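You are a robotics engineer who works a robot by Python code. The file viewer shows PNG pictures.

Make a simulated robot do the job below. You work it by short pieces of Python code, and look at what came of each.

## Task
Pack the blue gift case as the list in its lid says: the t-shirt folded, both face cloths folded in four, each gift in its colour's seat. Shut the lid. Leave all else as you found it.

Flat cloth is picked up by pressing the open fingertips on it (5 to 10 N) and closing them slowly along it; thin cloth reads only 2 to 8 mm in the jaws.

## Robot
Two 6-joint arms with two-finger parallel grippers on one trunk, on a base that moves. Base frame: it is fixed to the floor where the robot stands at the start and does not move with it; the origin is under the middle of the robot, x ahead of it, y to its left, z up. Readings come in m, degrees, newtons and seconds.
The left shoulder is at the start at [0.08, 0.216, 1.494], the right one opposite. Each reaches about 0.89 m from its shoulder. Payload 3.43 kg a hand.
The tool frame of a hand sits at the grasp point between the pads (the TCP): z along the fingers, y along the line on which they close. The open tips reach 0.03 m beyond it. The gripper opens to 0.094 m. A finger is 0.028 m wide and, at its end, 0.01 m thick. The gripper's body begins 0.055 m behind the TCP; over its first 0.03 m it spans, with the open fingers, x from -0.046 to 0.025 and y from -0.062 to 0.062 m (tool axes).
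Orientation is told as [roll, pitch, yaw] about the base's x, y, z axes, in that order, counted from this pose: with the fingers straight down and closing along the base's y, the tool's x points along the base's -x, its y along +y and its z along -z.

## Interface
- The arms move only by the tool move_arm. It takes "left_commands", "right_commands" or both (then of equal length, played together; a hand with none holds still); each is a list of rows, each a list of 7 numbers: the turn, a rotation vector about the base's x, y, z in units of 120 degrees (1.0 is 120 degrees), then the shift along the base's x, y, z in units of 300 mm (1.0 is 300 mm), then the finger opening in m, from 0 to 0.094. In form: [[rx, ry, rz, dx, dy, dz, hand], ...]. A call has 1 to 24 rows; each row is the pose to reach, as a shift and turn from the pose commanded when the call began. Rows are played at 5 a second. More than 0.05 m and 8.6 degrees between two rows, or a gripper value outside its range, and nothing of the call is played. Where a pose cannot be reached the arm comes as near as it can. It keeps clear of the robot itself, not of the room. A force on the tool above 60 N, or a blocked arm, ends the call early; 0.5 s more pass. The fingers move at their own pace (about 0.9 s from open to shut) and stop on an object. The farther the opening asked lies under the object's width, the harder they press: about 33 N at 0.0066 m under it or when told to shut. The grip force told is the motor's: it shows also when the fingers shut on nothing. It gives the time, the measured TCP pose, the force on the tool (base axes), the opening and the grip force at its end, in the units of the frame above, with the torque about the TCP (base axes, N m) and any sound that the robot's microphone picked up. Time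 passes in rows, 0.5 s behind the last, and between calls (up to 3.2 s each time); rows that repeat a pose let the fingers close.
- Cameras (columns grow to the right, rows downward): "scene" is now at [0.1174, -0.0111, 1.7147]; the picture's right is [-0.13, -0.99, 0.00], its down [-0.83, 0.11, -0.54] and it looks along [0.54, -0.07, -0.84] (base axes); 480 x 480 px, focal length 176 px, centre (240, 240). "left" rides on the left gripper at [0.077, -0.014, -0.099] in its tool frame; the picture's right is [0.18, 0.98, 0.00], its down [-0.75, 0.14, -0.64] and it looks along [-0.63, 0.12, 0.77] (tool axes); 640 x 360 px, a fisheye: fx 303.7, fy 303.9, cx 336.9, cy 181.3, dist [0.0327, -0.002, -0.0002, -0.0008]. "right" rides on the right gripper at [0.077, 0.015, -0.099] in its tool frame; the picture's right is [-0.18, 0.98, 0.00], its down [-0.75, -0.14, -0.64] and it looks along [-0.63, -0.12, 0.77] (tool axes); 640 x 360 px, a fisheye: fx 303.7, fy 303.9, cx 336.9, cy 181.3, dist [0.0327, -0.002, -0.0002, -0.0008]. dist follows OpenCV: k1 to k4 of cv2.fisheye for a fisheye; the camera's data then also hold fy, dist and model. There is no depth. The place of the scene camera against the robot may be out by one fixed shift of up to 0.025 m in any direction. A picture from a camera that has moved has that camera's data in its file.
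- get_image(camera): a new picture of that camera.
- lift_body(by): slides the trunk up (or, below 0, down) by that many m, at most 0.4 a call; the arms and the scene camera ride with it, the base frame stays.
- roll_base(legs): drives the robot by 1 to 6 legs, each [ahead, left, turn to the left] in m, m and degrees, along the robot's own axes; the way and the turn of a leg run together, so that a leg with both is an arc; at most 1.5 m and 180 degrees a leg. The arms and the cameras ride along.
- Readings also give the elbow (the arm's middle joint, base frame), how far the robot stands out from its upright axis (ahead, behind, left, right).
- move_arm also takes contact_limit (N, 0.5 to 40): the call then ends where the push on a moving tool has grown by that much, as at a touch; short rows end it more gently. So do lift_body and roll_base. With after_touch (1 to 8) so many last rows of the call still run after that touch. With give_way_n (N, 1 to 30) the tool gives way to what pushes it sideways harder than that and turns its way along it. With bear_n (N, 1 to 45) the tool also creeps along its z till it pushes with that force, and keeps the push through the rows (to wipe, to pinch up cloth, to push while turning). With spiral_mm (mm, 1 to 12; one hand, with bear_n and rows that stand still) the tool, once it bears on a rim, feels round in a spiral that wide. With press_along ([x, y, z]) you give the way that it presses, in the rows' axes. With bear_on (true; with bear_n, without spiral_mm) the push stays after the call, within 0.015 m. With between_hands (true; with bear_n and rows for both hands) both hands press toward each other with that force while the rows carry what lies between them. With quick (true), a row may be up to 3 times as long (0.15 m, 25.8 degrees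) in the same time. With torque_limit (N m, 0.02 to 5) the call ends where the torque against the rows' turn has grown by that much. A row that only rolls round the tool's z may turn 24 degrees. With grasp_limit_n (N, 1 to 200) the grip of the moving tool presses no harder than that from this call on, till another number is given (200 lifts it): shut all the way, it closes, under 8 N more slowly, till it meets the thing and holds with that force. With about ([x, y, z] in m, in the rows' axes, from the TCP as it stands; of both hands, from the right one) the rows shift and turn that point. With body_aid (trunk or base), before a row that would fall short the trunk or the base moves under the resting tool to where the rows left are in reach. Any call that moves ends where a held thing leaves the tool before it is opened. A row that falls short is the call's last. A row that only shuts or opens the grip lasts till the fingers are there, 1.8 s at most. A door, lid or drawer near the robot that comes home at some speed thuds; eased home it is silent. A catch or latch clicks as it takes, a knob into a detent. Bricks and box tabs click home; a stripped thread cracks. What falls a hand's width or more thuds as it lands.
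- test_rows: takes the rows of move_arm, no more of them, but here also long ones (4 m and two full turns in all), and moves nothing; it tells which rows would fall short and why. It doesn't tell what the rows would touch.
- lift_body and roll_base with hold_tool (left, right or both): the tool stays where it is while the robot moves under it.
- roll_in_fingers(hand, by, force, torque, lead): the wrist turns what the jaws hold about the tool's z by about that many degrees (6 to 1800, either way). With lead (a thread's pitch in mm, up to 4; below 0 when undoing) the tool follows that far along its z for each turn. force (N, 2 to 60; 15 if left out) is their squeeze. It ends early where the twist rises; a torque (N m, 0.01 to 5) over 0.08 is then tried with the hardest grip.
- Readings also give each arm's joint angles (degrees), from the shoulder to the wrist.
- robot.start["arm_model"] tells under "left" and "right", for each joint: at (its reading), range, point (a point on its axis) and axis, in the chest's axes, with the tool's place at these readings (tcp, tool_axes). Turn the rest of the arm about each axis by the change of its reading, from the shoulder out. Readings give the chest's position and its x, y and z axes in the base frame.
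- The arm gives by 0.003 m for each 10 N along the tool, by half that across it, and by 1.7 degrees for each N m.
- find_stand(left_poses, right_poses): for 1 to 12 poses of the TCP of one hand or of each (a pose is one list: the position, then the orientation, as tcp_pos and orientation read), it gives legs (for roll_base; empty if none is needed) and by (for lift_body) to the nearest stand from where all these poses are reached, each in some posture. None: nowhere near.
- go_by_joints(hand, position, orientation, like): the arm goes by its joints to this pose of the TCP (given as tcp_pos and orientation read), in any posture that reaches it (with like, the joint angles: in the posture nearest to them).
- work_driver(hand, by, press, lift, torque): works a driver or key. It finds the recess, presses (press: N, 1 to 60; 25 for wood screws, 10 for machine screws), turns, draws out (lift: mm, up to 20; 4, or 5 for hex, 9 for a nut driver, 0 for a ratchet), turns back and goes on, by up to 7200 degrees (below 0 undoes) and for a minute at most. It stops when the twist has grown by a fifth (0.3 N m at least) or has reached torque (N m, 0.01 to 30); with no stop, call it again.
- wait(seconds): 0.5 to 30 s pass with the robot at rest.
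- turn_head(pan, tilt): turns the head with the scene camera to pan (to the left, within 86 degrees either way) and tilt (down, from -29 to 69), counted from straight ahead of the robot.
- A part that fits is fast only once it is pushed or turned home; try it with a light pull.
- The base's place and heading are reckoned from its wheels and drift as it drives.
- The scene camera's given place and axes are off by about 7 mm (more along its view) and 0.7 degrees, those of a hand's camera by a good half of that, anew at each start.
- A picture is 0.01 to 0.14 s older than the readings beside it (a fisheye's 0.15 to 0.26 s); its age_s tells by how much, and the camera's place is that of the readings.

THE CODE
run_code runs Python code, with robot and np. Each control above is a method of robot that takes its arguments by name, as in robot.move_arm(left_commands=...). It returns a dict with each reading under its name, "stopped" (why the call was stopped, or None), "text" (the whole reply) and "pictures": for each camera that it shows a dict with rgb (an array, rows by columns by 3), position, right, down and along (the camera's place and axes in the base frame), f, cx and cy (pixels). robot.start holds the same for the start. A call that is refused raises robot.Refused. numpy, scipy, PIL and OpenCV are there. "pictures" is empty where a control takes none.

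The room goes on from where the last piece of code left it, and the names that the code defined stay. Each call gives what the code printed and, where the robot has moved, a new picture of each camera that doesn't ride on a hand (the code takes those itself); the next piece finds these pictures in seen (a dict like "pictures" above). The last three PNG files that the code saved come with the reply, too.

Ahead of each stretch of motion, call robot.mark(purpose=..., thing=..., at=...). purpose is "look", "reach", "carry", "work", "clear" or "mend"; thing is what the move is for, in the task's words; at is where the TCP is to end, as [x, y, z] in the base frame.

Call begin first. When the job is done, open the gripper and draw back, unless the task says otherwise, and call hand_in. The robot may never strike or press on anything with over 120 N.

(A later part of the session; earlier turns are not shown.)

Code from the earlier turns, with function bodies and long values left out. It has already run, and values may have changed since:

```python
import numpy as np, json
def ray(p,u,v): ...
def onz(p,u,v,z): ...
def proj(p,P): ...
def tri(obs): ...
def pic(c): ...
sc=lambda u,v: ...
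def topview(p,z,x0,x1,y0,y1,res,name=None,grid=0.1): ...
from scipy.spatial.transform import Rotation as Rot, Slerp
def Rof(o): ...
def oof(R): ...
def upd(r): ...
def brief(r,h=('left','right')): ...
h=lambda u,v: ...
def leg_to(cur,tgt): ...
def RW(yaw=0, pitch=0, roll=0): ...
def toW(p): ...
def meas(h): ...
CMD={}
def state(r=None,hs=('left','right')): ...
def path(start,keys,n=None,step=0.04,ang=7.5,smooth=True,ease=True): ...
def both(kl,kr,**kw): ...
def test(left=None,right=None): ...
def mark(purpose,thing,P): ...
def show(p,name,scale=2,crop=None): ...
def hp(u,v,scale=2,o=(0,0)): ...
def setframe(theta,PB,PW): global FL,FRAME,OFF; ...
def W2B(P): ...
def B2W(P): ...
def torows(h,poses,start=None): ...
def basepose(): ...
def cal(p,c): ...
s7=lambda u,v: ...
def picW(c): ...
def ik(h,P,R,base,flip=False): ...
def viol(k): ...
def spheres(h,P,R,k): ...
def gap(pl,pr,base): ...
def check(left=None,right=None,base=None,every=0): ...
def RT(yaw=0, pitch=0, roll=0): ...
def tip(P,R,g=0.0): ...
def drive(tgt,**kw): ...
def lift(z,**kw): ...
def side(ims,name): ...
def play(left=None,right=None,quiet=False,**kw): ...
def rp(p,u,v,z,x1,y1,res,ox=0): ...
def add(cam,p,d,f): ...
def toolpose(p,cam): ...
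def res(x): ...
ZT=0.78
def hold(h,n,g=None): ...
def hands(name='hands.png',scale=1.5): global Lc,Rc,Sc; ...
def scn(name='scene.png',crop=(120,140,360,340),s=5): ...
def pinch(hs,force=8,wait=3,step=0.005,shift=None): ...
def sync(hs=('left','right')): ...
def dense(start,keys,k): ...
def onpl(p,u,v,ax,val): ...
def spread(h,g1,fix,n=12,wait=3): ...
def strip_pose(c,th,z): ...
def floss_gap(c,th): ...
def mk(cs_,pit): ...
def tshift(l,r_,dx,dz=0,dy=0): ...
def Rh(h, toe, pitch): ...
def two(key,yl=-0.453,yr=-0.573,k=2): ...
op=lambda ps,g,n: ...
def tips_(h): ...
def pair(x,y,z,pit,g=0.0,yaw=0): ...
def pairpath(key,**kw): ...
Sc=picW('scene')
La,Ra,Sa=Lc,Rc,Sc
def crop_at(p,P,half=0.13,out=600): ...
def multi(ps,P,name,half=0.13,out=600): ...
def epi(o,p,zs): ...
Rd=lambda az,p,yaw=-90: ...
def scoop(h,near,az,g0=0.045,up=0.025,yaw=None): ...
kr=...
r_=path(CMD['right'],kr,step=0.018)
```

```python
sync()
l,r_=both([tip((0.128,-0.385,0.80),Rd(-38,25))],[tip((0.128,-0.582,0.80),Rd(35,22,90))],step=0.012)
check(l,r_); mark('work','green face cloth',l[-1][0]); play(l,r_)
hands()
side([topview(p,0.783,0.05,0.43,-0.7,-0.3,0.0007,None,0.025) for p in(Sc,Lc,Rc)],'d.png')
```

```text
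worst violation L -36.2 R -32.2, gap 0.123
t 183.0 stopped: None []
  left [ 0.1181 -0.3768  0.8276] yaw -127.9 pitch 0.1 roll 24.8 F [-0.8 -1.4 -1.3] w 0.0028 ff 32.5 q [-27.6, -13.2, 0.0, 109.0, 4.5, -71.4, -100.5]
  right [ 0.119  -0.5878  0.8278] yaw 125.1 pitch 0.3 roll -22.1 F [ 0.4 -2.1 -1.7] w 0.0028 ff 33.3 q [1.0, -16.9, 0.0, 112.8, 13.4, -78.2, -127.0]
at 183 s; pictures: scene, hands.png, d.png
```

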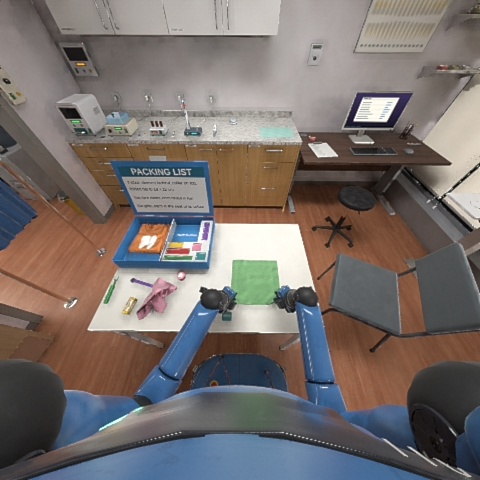

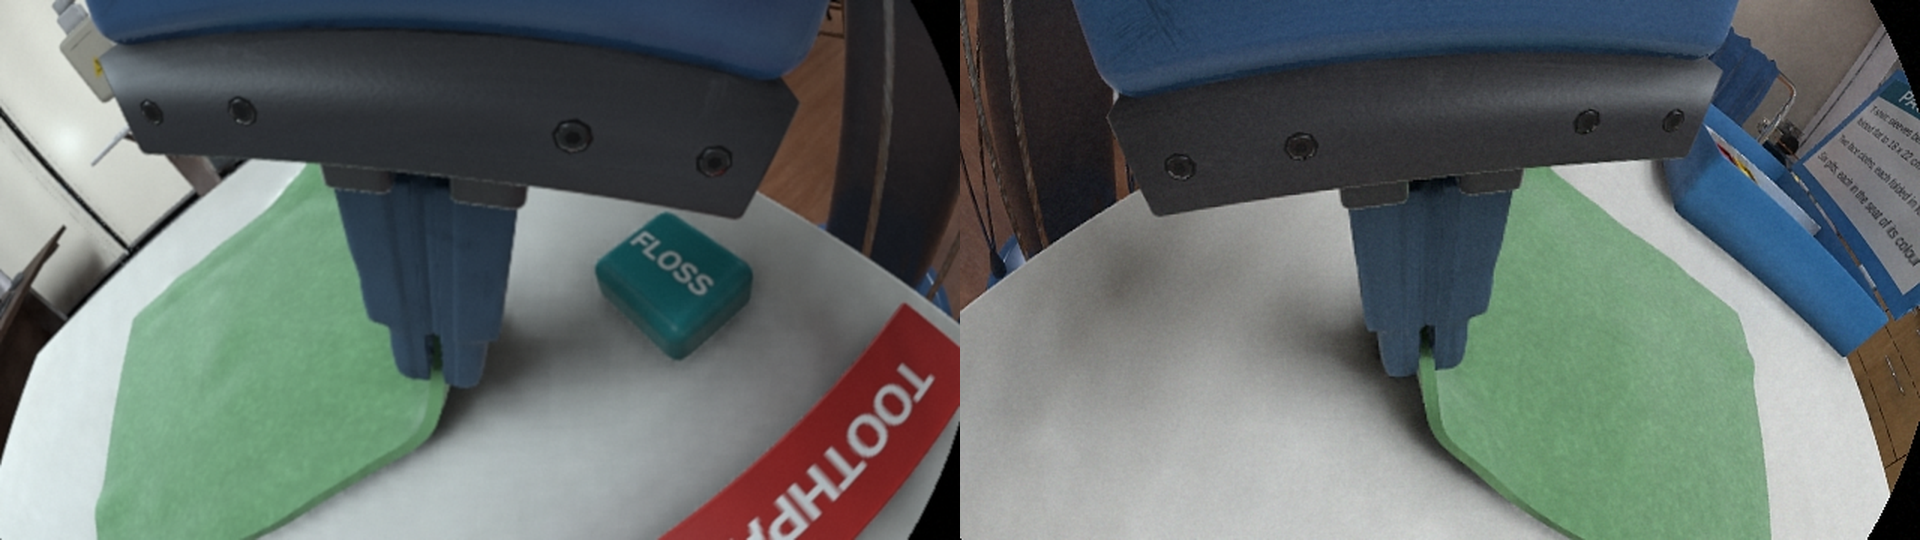

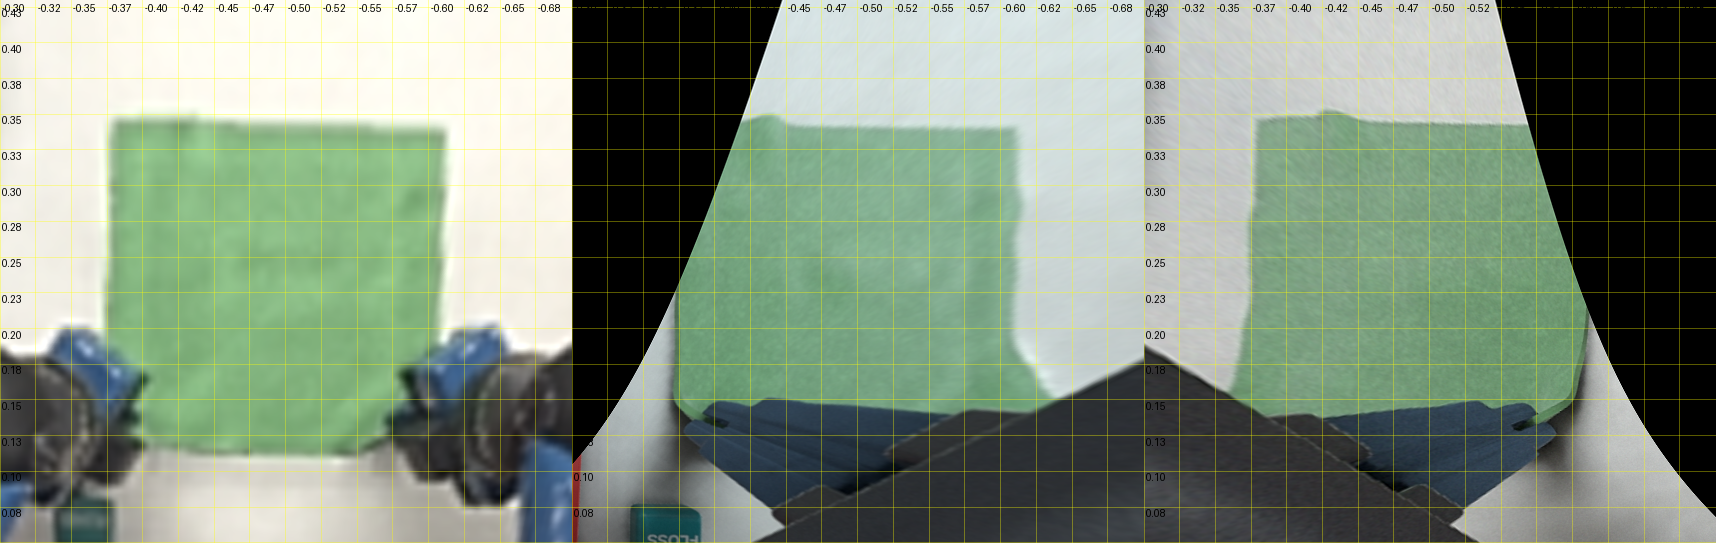

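```python
def Rf(h,az,p,toe):
    sg=1 if h=='left' else -1
    return Rot.from_euler('z',sg*az,degrees=True).as_matrix()@RT(-90*sg,p,-sg*toe)
def fold1(TL,TR,H=0.088):
    out=[]
    for h,T in(('left',TL),('right',TR)):
        s=tips_(h); T=np.array(T,float); ks=[]
        for f_,z,az,p,toe in((0.12,0.55,-24,20,8),(0.45,1,-4,10,16),(0.8,0.68,14,3,10),(1,None,26,0,3)):
            P=s+(T-s)*f_; P[2]=T[2] if z is None else ZT+H*z
            ks.append(tip(P,Rf(h,az,p,toe)))
        out.append(dense(CMD[h],ks,4))
    return out
sync()
l,r_=fold1([0.319,-0.398,0.802],[0.315,-0.590,0.802]); check(l,r_)
mark('work','green face cloth',l[-1][0]); play(l,r_)
hands()
side([topview(p,0.785,0.1,0.43,-0.7,-0.3,0.0007,None,0.025) for p in(Sc,Lc,Rc)],'e.png')
```

```text
worst violation L -14.2 R -12.3, gap 0.083
t 186.9 stopped: None []
  left [ 0.3178 -0.397   0.832 ] yaw -64.1 pitch 3.0 roll -0.1 F [-1.4  0.4  1.8] w 0.0028 ff 32.9 q [-20.5, 32.3, 0.0, 54.2, 2.1, -84.3, -43.5]
  right [ 0.314  -0.5917  0.832 ] yaw 64.0 pitch 2.8 roll 0.2 F [ 1.  -0.9 -1.4] w 0.0028 ff 33.2 q [-3.3, 24.9, 0.0, 66.4, 2.5, -90.2, -61.0]
at 187 s; pictures: scene, hands.png, e.png
```

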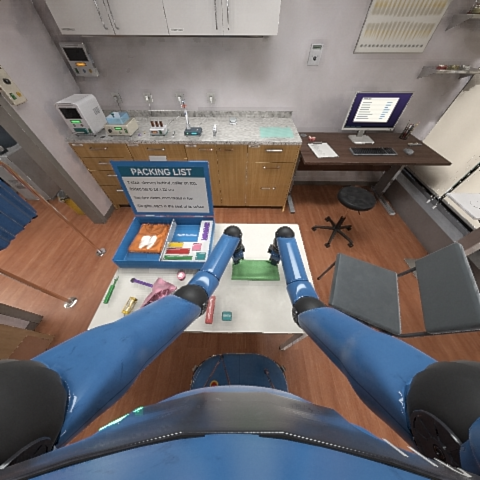

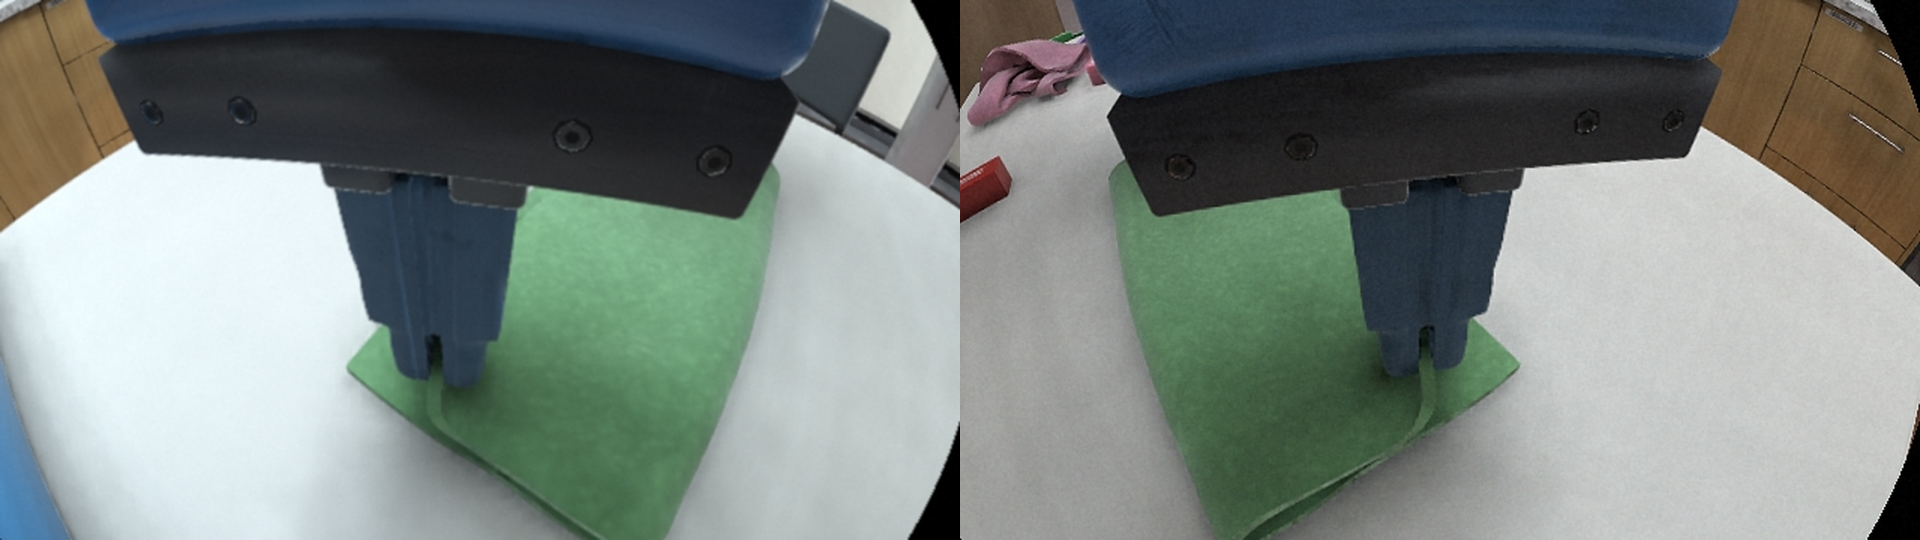

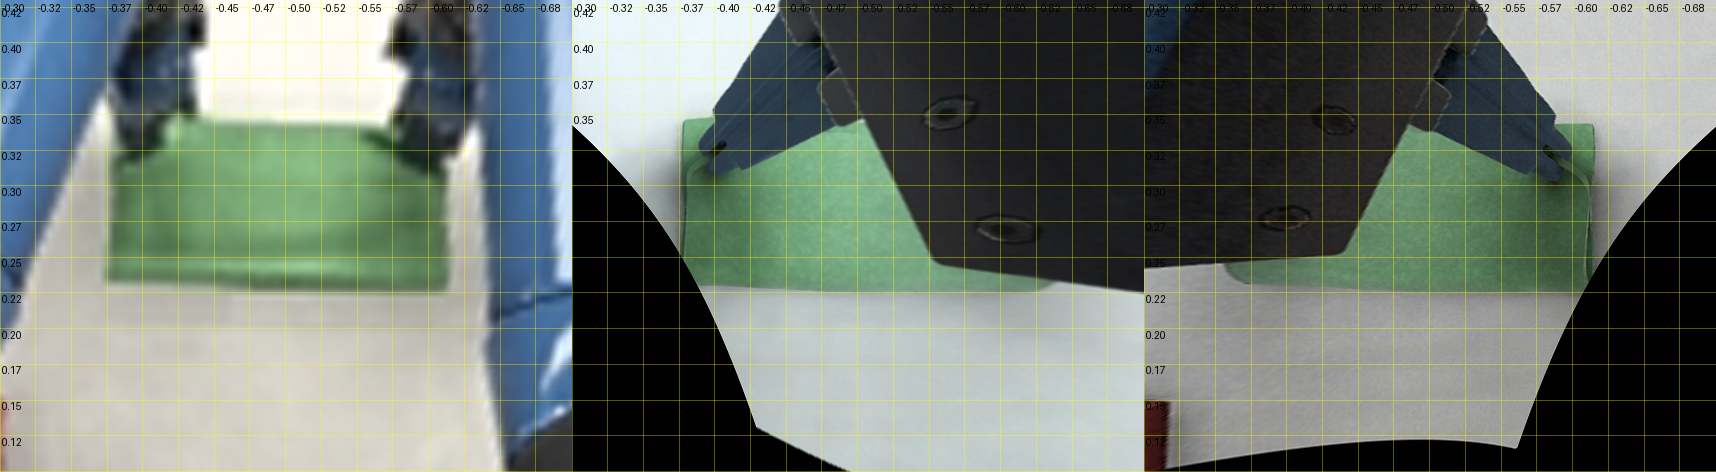

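```python
def rel_corner(h,dirdeg):
    s=tips_(h); R=CMD[h][1]; u=np.array([np.cos(np.radians(dirdeg)),np.sin(np.radians(dirdeg)),0])
    return [tip(s+0.004*u,R,0.02),tip(s+0.01*u+[0,0,0.003],R,0.032),tip(s+0.018*u+[0,0,0.012],R,0.04),tip(s+0.024*u+[0,0,0.03],R,0.045),tip(s+0.024*u+[0,0,0.052],R,0.05)]
l=rel_corner('left',26); r_=rel_corner('right',-26)
l2=path(l[-1],[tip((0.30,-0.45,0.868),RT(-32,2),0.055),tip((0.288,-0.494,0.855),RT(-1,0),0.06)],n=9)
r2=path(r_[-1],[tip((0.29,-0.66,0.885),RT(62,6),0.05),tip((0.22,-0.70,0.90),RT(55,12),0.05)],n=9)
check(l+l2,r_+r2); mark('clear','green face cloth',l2[-1][0]); play(l+l2,r_+r2)
hands()
side([topview(p,0.787,0.15,0.43,-0.7,-0.3,0.0007,None,0.025) for p in(Sc,Lc,Rc)],'d.png')
```

```text
worst violation L -12.4 R -8.3, gap 0.087
t 190.6 stopped: None []
  left [ 0.288  -0.4945  0.8852] yaw -0.9 pitch 0.2 roll -0.1 F [0.4 0.5 0.6] w 0.0612 ff 0.1 q [-31.6, 36.3, 0.0, 56.9, 0.0, -92.9, 31.0]
  right [ 0.2142 -0.7001  0.9294] yaw 55.7 pitch 6.6 roll -9.7 F [-1.1 -1.4 -0.6] w 0.0502 ff 0.0 q [10.9, 5.5, 0.0, 110.8, 2.2, -104.7, -65.5]
at 191 s; pictures: scene, hands.png, d.png
```

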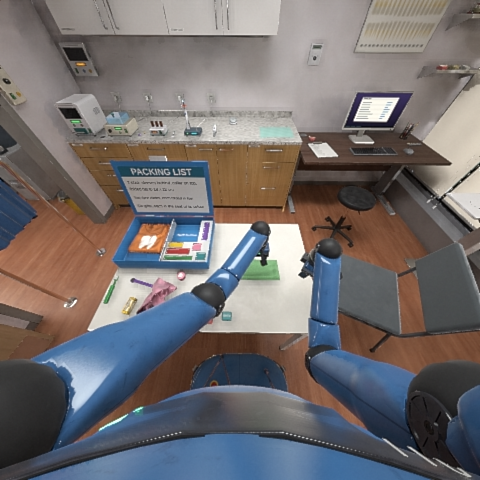

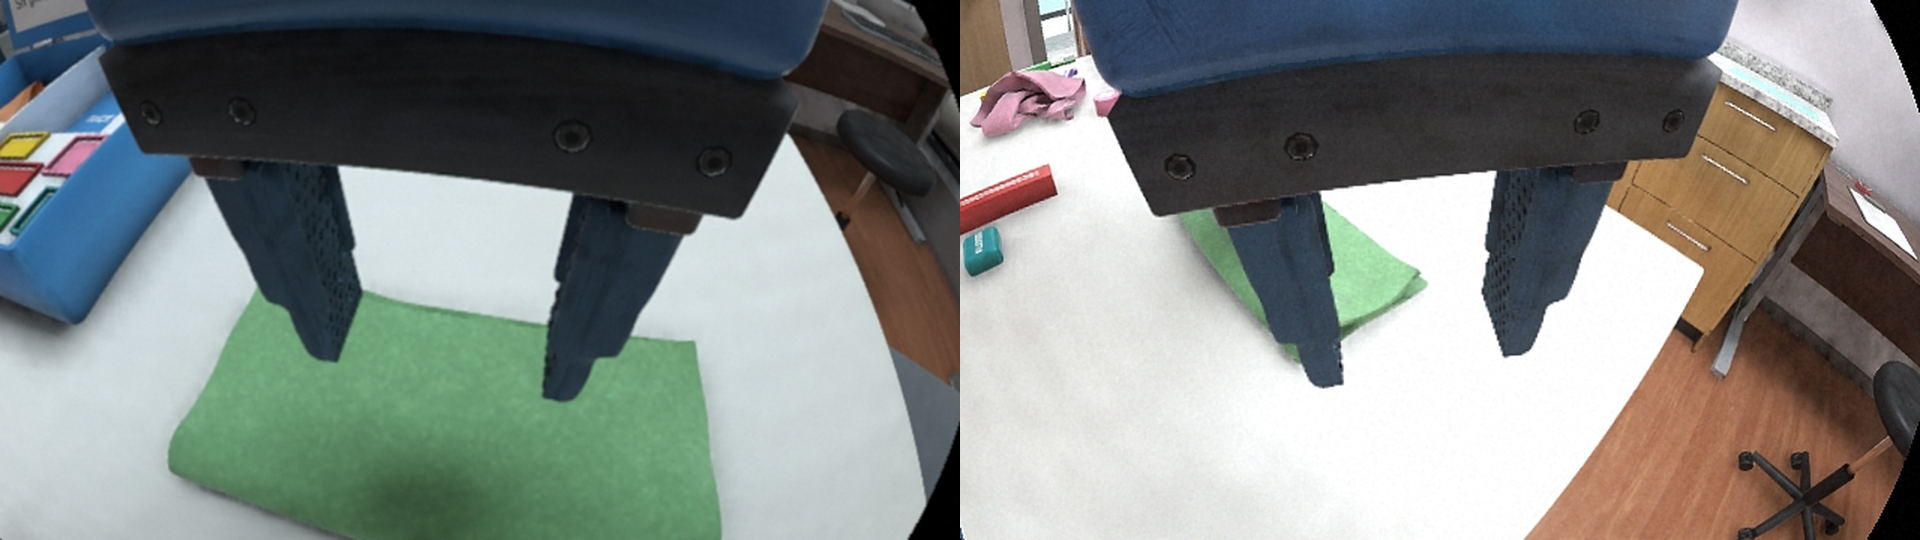

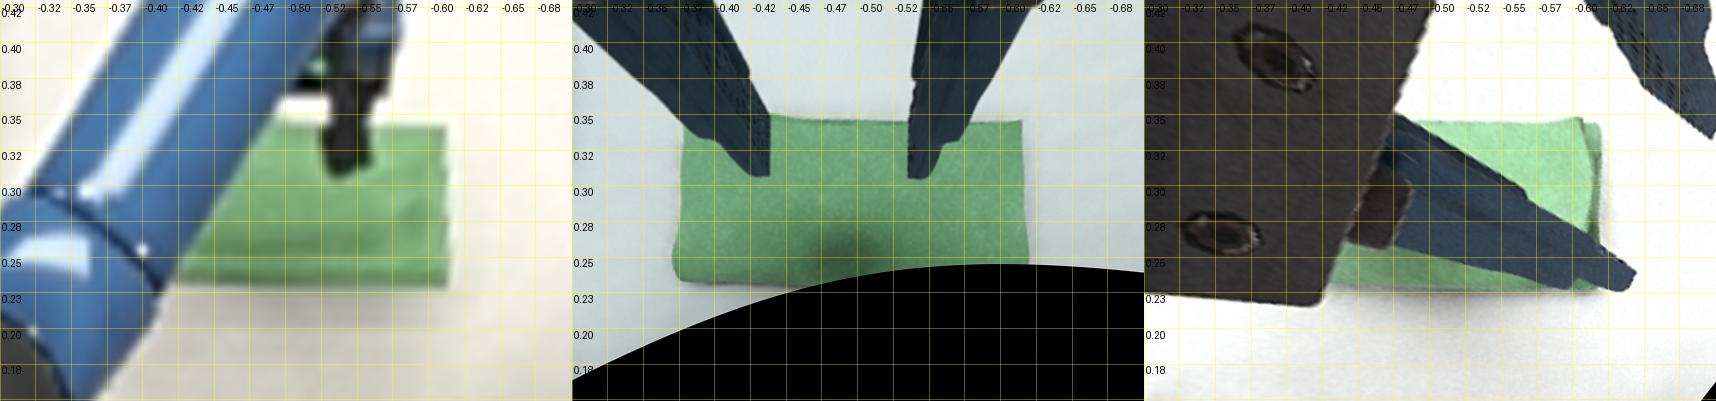

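```python
sync()
l=path(CMD['left'],[tip((0.285,-0.495,0.795),RT(-1),0.052)],step=0.02)
mark('reach','green face cloth',l[-1][0]); play(l)
r=pinch(['left'],force=8)
hands('a.png',1.2)
sync()
l=path(CMD['left'],[tip((0.285,-0.495,0.84),RT(-1,0)),tip((0.29,-0.48,0.905),RT(-1,0))],step=0.016); check(l)
mark('work','green face cloth',l[-1][0]); play(l)
hands(); scn(crop=(210,220,310,300),s=8)
```

```text
t 192.2 stopped: None []
  left [ 0.2847 -0.4947  0.8242] yaw -1.3 pitch -0.2 roll 0.0 F [-1.1  0.   0.7] w 0.0512 ff 0.1 q [-31.8, 38.8, 0.0, 41.3, 0.0, -80.2, 30.8]
t 196.8 stopped: None []
  left [ 0.2854 -0.4953  0.8165] yaw -1.1 pitch 0.2 roll -0.1 F [-1.2  0.8  8.1] w 0.0088 ff 30.4 q [-31.8, 39.7, 0.0, 38.0, 0.0, -77.5, 31.0]
worst violation L -5.2 R -8.3, gap 0.105
t 198.8 stopped: None []
  left [ 0.2891 -0.4784  0.9331] yaw -1.0 pitch -0.4 roll -0.1 F [ 0.  -0.1  0.5] w 0.0086 ff 29.9 q [-30.1, 35.4, 0.0, 67.1, 0.3, -102.8, 29.4]
at 199 s; pictures: scene, a.png, hands.png, scene.png
```

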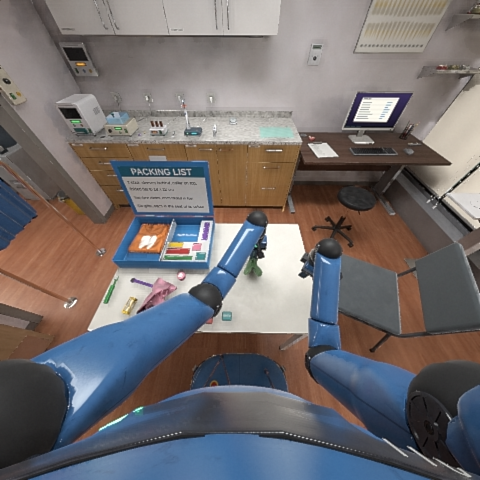

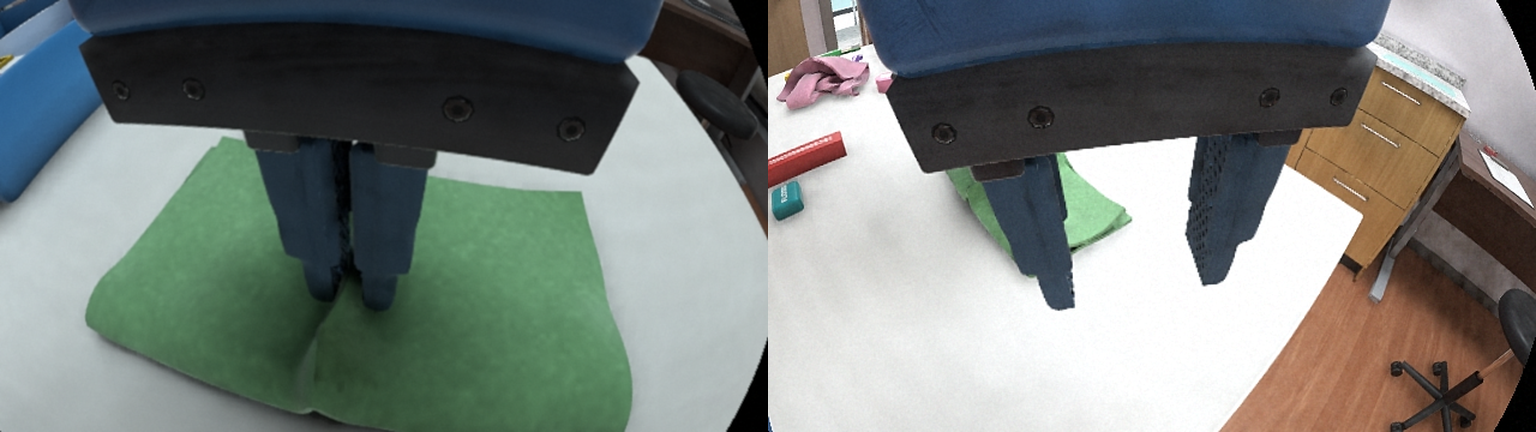

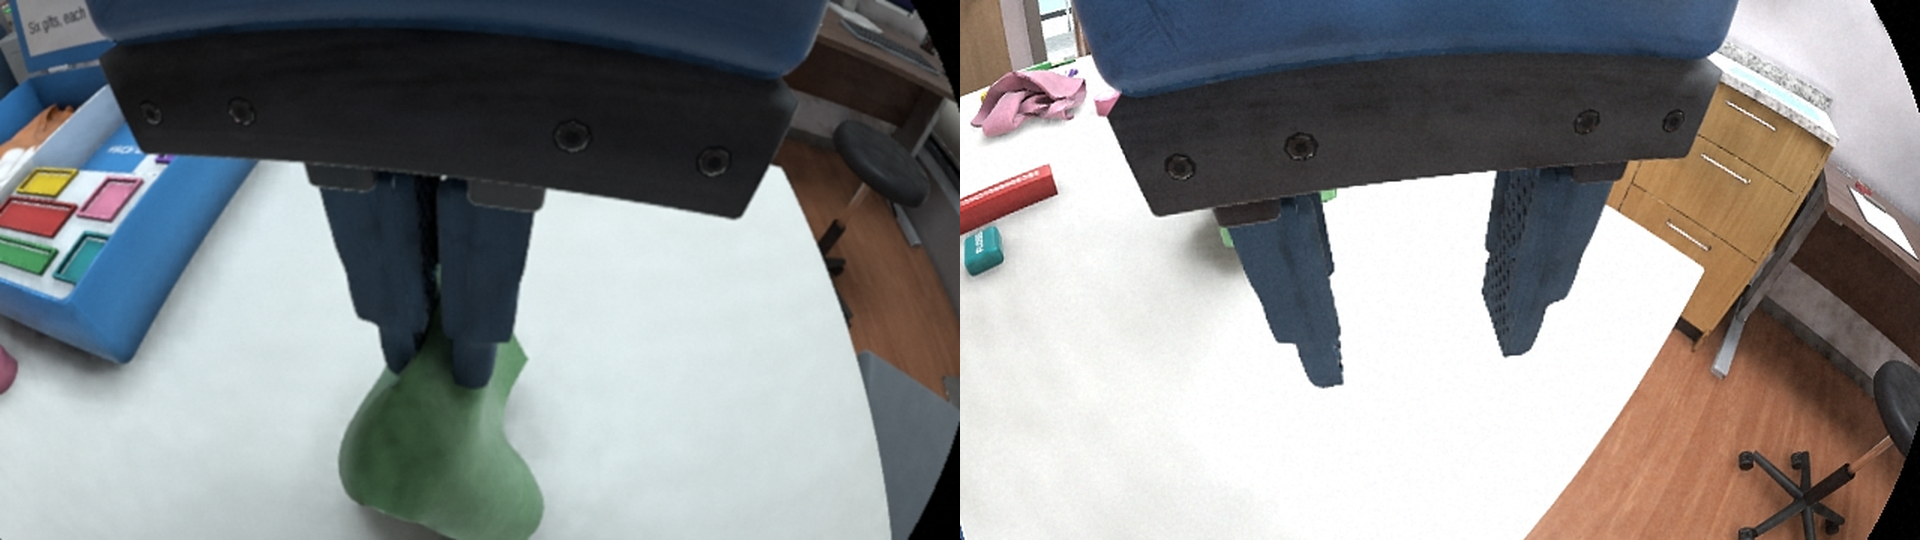

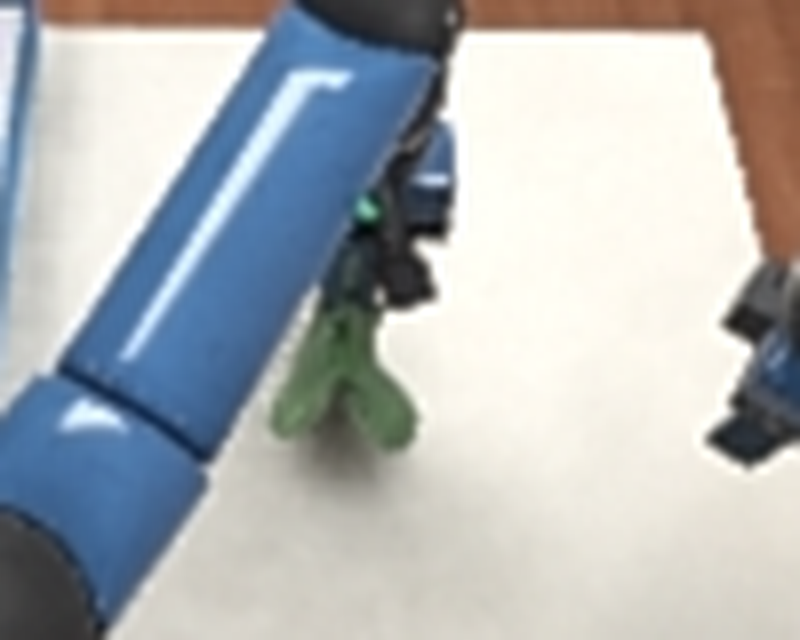

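```python
mark('carry','green face cloth',[0.5,-0.34,0.94])
drive([-0.168,-0.305,0]); 
lift(1.32,hold_tool='left'); state()
hands(); show(Lc,'left.png',2.5)
side([topview(Sc,z,0.25,0.7,-0.35,0.1,0.0006,None,0.025) for z in(0.784,0.835)],'c.png')
```

```text
leg [0.104 0.106 0.286] None base [-0.164 -0.304 -0.085  1.38 ] [0.62, 0.39, 0.36, 0.37]
None base [-0.166 -0.305 -0.097  1.32 ]
  left [ 0.396  -0.3714  0.9339] yaw -0.9 pitch -0.4 roll -0.1 F [-0.3 -0.1 -0.2] w 0.0086 ff 30.4 q [-30.1, 37.5, 0.0, 74.3, 0.3, -112.1, 29.5]
  right [ 0.321  -0.5929  0.8697] yaw 55.8 pitch 6.6 roll -9.8 F [-0.6 -0.8 -0.8] w 0.0502 ff 0.0 q [11.0, 5.5, 0.0, 110.9, 2.2, -104.7, -65.6]
at 202 s; pictures: scene, hands.png, left.png, c.png
```

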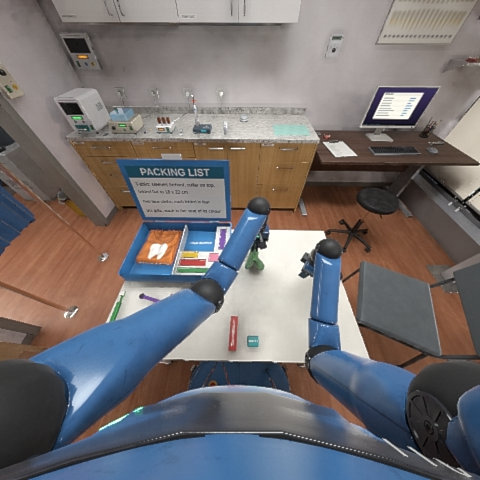

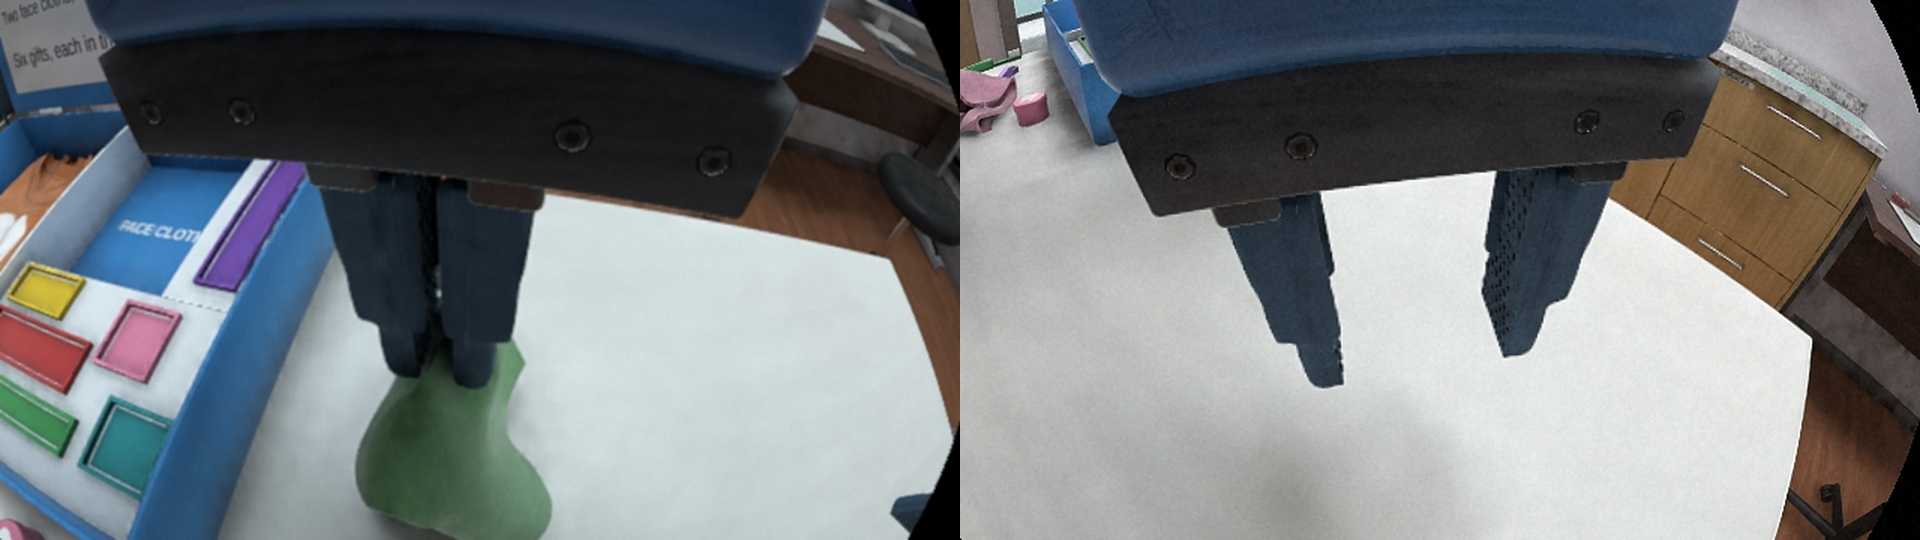

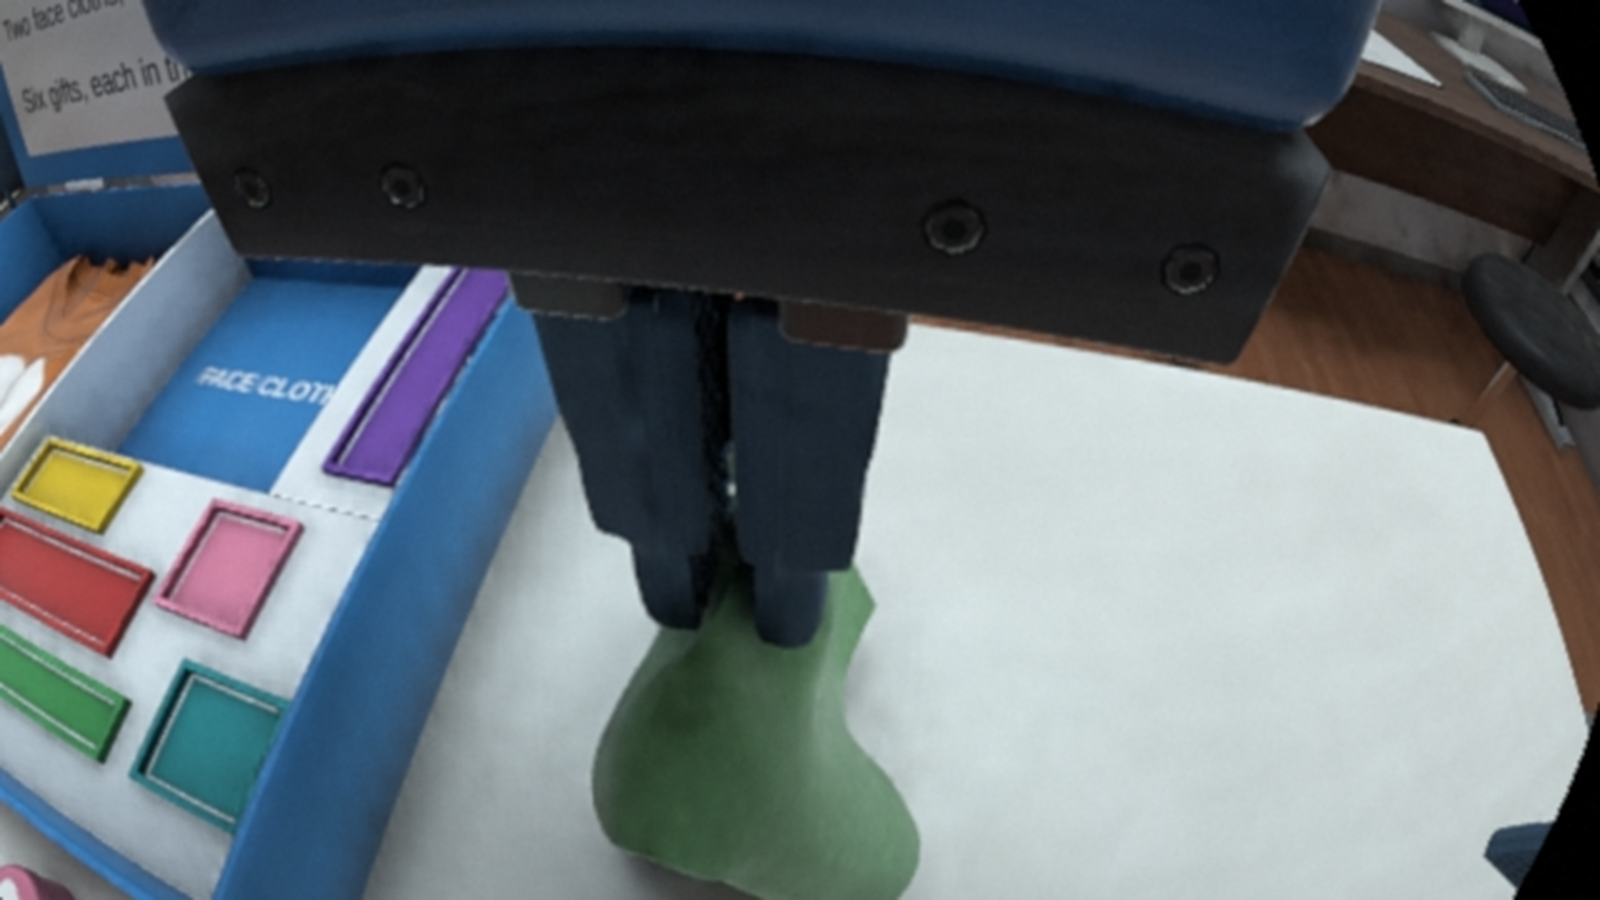

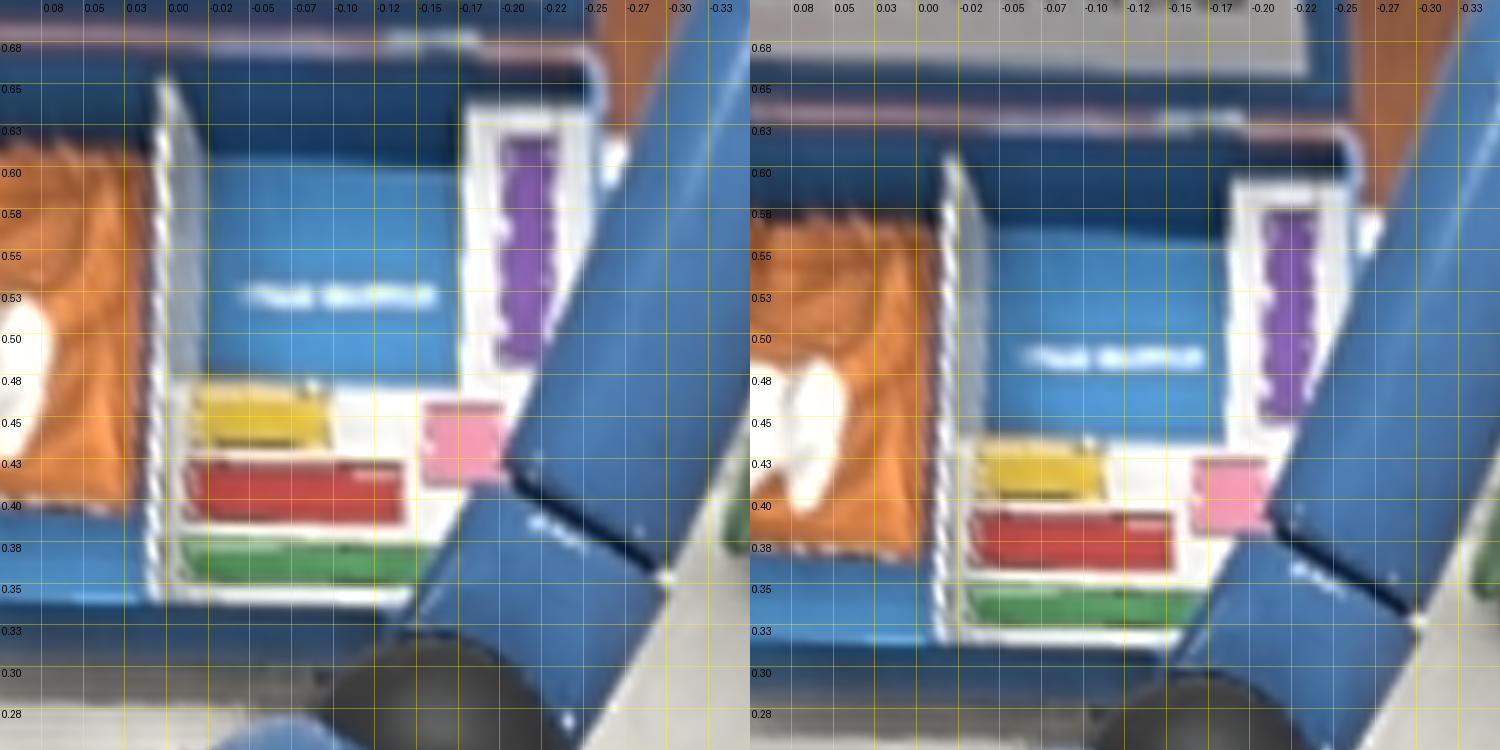

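```python
print('yellow',tri([(La,*hp(898,342,2.5)),(Ra,*hp(573,365,2.5))]),tri([(La,*hp(1004,341,2.5)),(Ra,*hp(695,351,2.5))]))
for z in(0.818,0.824): print(z,'inner corner',onz(Lc,*hp(272,494,2.5),z).round(3),'platform edge',onz(Lc,*hp(420,268,2.5),z).round(3),'tray edge',onz(Lc,*hp(140,460,2.5),z).round(3))
print('floor BL',onz(Lc,*hp(252,278,2.5),0.784).round(3),'floor L',onz(Lc,*hp(122,445,2.5),0.784).round(3),'floor back',onz(Lc,*hp(402,287,2.5),0.784).round(3))
print('rim',onz(Lc,*hp(232,860,2.5),0.855).round(3),onz(Lc,*hp(510,300,2.5),0.855).round(3))
```

```text
yellow (array([ 0.4294, -0.0204,  0.8319]), array([0.0009, 0.0009])) (array([ 0.429 , -0.0997,  0.8311]), array([0., 0.]))
0.818 inner corner [ 0.44  -0.179  0.818] platform edge [ 0.577 -0.178  0.818] tray edge [ 0.442 -0.093  0.818]
0.824 inner corner [ 0.437 -0.185  0.824] platform edge [ 0.57  -0.184  0.824] tray edge [ 0.438 -0.101  0.824]
floor BL [ 0.602 -0.023  0.784] floor L [ 0.466 -0.023  0.784] floor back [ 0.601 -0.141  0.784]
rim [ 0.316 -0.259  0.855] [ 0.517 -0.262  0.855]
at 202 s; pictures: none, as the robot has not moved
```

```python
sync()
kl=[tip((0.49,-0.345,0.908),RT(-1,2,0)),tip((0.516,-0.29,0.902),RT(-1,3,-6)),tip((0.516,-0.225,0.885),RT(-1,4,-13)),tip((0.516,-0.15,0.858),RT(-1,5,-16))]
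l=path(CMD['left'],kl,step=0.018); check(l)
mark('carry','green face cloth',[0.514,-0.06,0.842]); play(l)
hands(); scn(crop=(170,200,270,280),s=8)
```

```text
worst violation L -2.9 R -8.3, gap 0.140
t 206.6 stopped: None []
  left [ 0.5126 -0.1411  0.8858] yaw 0.5 pitch 5.2 roll -15.8 F [-1.2 -1.8  2.1] w 0.0082 ff 28.6 q [0.5, 39.8, 0.0, 59.8, 15.8, -94.3, 1.4]
at 207 s; pictures: scene, hands.png, scene.png
```

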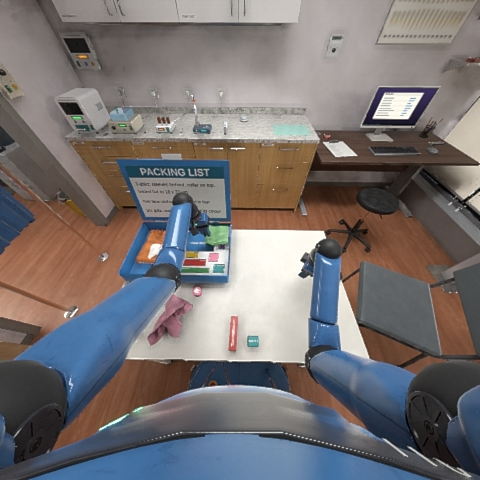

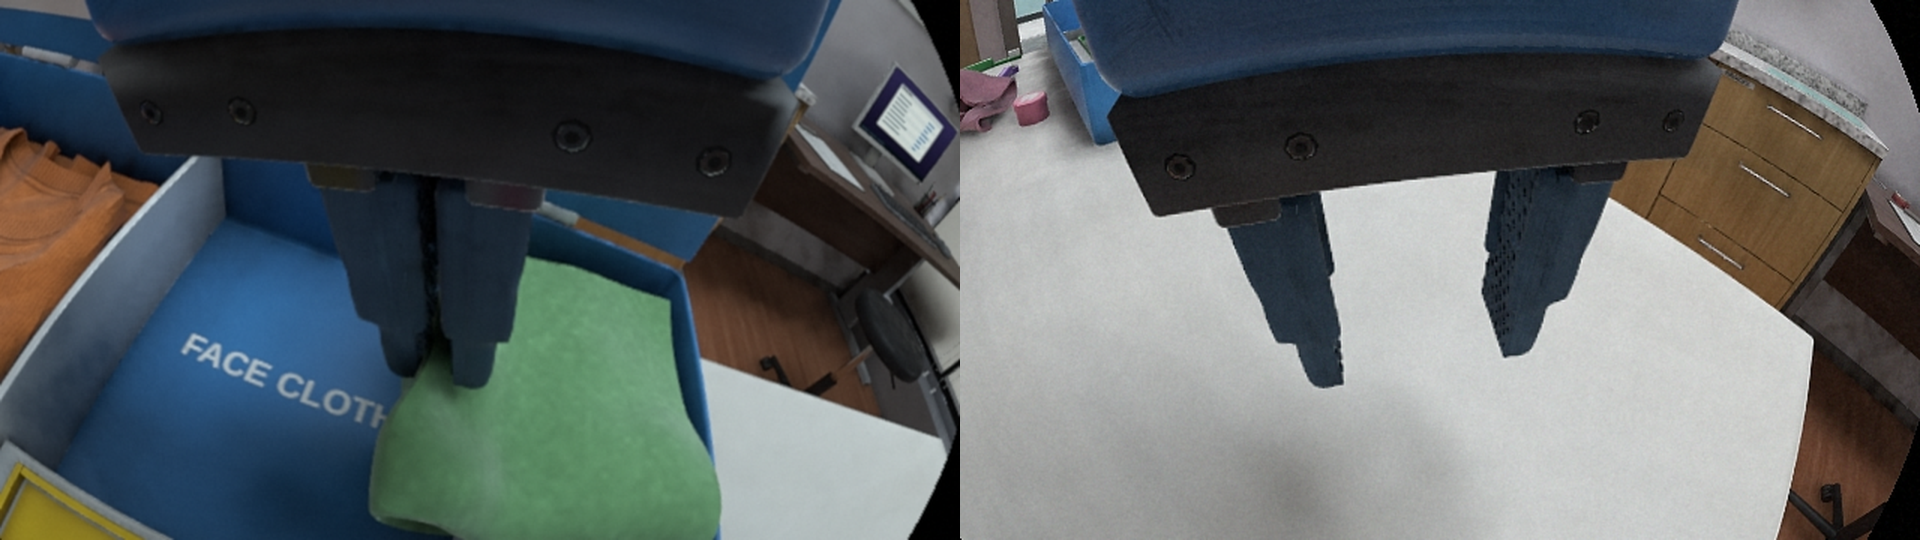

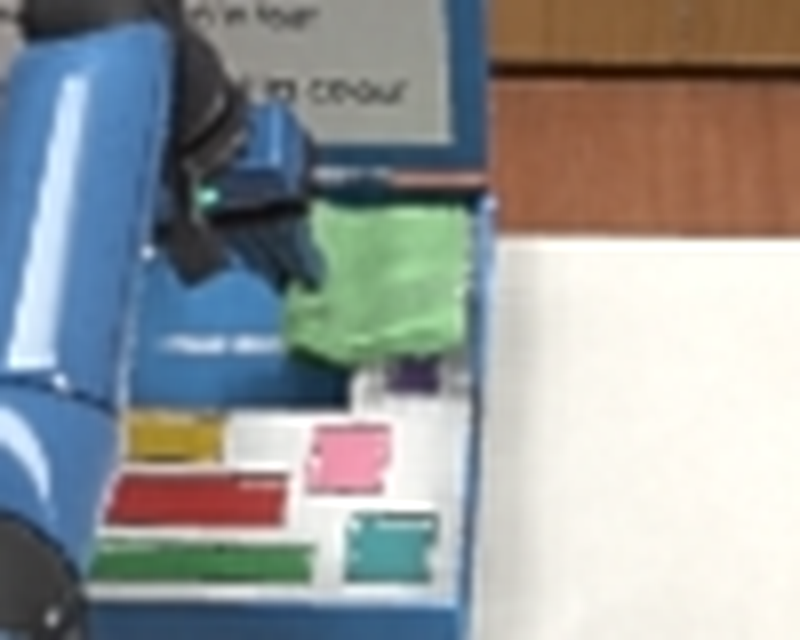

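```python
for uv in((465,205),(465,345),(290,345),(340,365),(320,200)): print(onz(Sc,170+uv[0]/8-.5,200+uv[1]/8-.5,0.845).round(3))
print(onz(Lc,*hp(670,299,1.5),0.842).round(3),onz(Lc,*hp(372,515,1.5),0.85).round(3))
kl=[tip((0.515,-0.11,0.84),RT(-1,5,-16)),tip((0.514,-0.078,0.822),RT(-1,5,-14)),tip((0.514,-0.066,0.811),RT(-1,5,-12))]
l=path(CMD['left'],kl,step=0.012); check(l); play(l)
hands(); scn(crop=(170,200,270,280),s=8)
```

```text
[ 0.59  -0.248  0.845]
[ 0.476 -0.253  0.845]
[ 0.477 -0.146  0.845]
[ 0.462 -0.178  0.845]
[ 0.595 -0.152  0.845]
[ 0.588 -0.257  0.842] [ 0.46  -0.142  0.85 ]
worst violation L -11.0 R -8.4, gap 0.322
t 208.8 stopped: None []
  left [ 0.5107 -0.0592  0.8392] yaw 0.1 pitch 5.0 roll -11.9 F [ 0.9 -0.9  1.3] w 0.0082 ff 28.5 q [7.2, 40.8, 0.0, 50.3, 12.4, -87.7, -7.7]
at 209 s; pictures: scene, hands.png, scene.png
```

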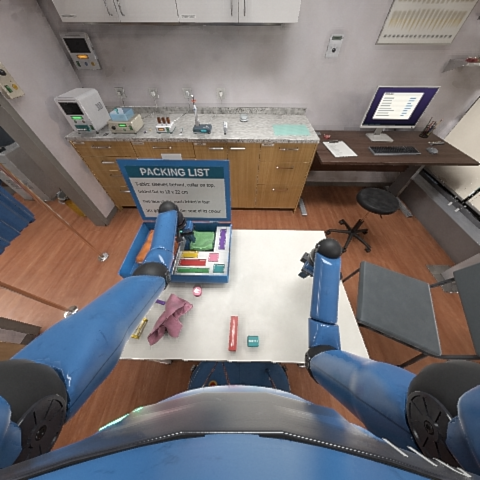

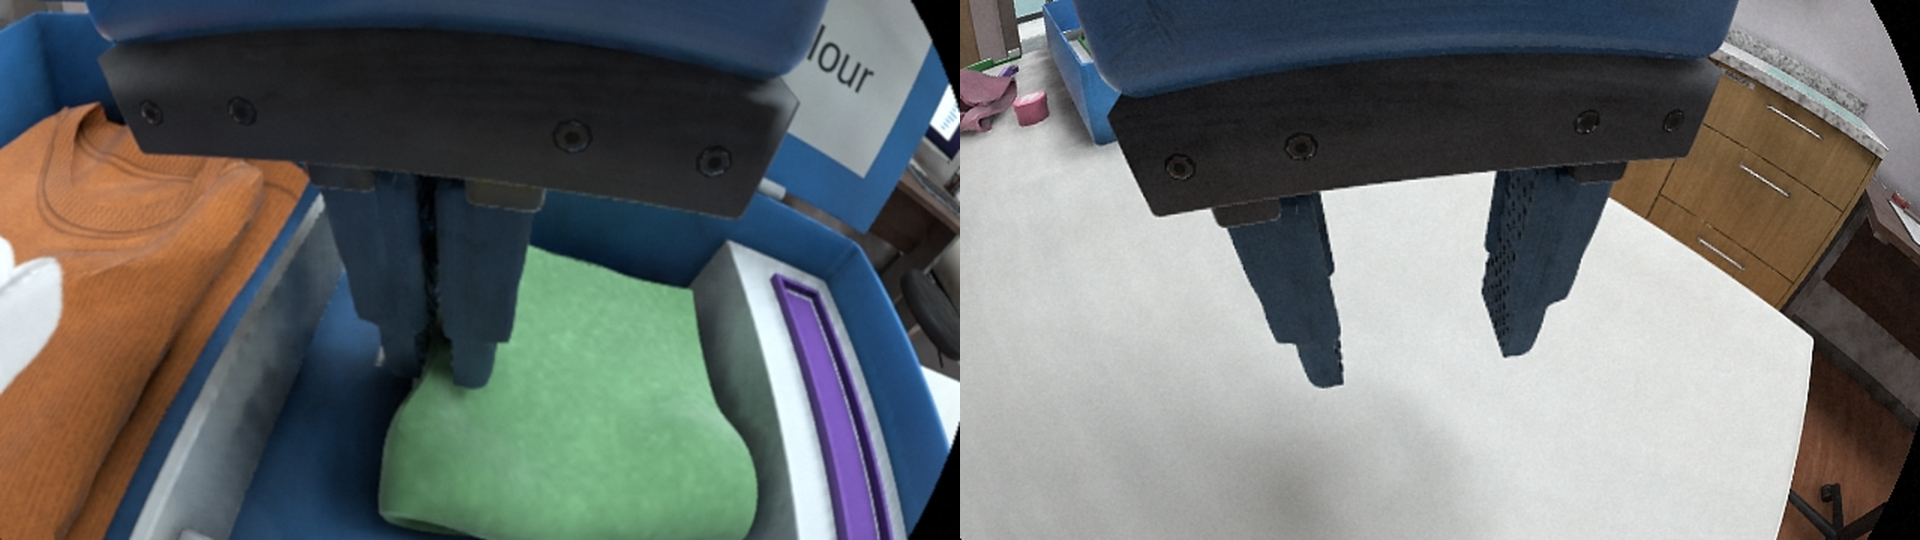

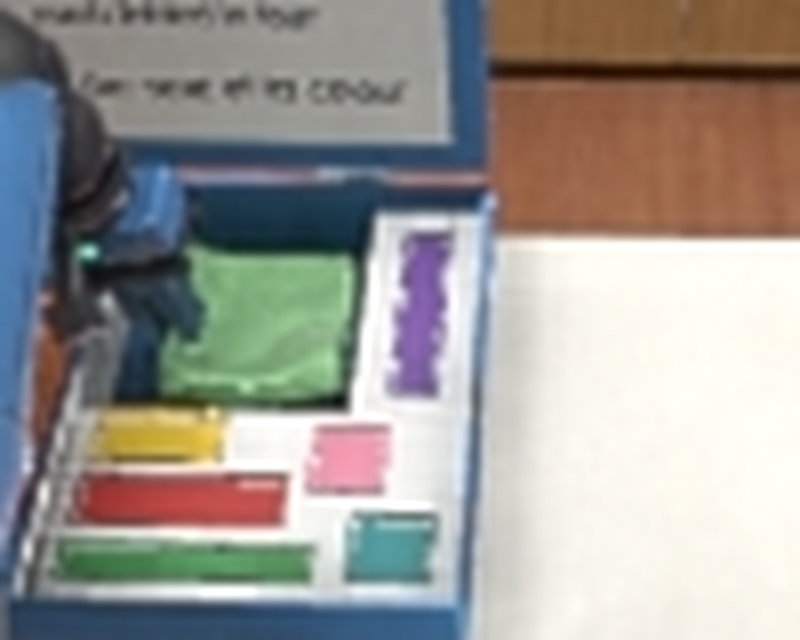

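```python
R=CMD['left'][1]; s=tips_('left')
l=[tip(s+[0,-0.003,0.002],R,0.022),tip(s+[0,-0.004,0.005],R,0.028),tip(s+[0,-0.001,0.018],R,0.028),tip(s+[0,0.002,0.036],R,0.028),tip(s+[-0.002,0.0,0.06],R,0.04)]
l+=path(l[-1],[tip((0.49,-0.09,0.905),RT(0,8,-4),0.08)],n=3)
mark('clear','green face cloth',l[-1][0]); play(l)
hands(); scn(crop=(170,200,270,280),s=8); topview(Lc,0.80,0.42,0.62,-0.2,0.0,0.0003,'c.png',0.025)
```

```text
t 210.9 stopped: None []
  left [ 0.4855 -0.0875  0.9338] yaw 0.8 pitch 8.0 roll -4.1 F [-0.6  1.4 -0.1] w 0.0796 ff 0.1 q [1.8, 34.7, 0.0, 78.9, 4.4, -105.6, 0.3]
at 211 s; pictures: scene, hands.png, scene.png, c.png
```

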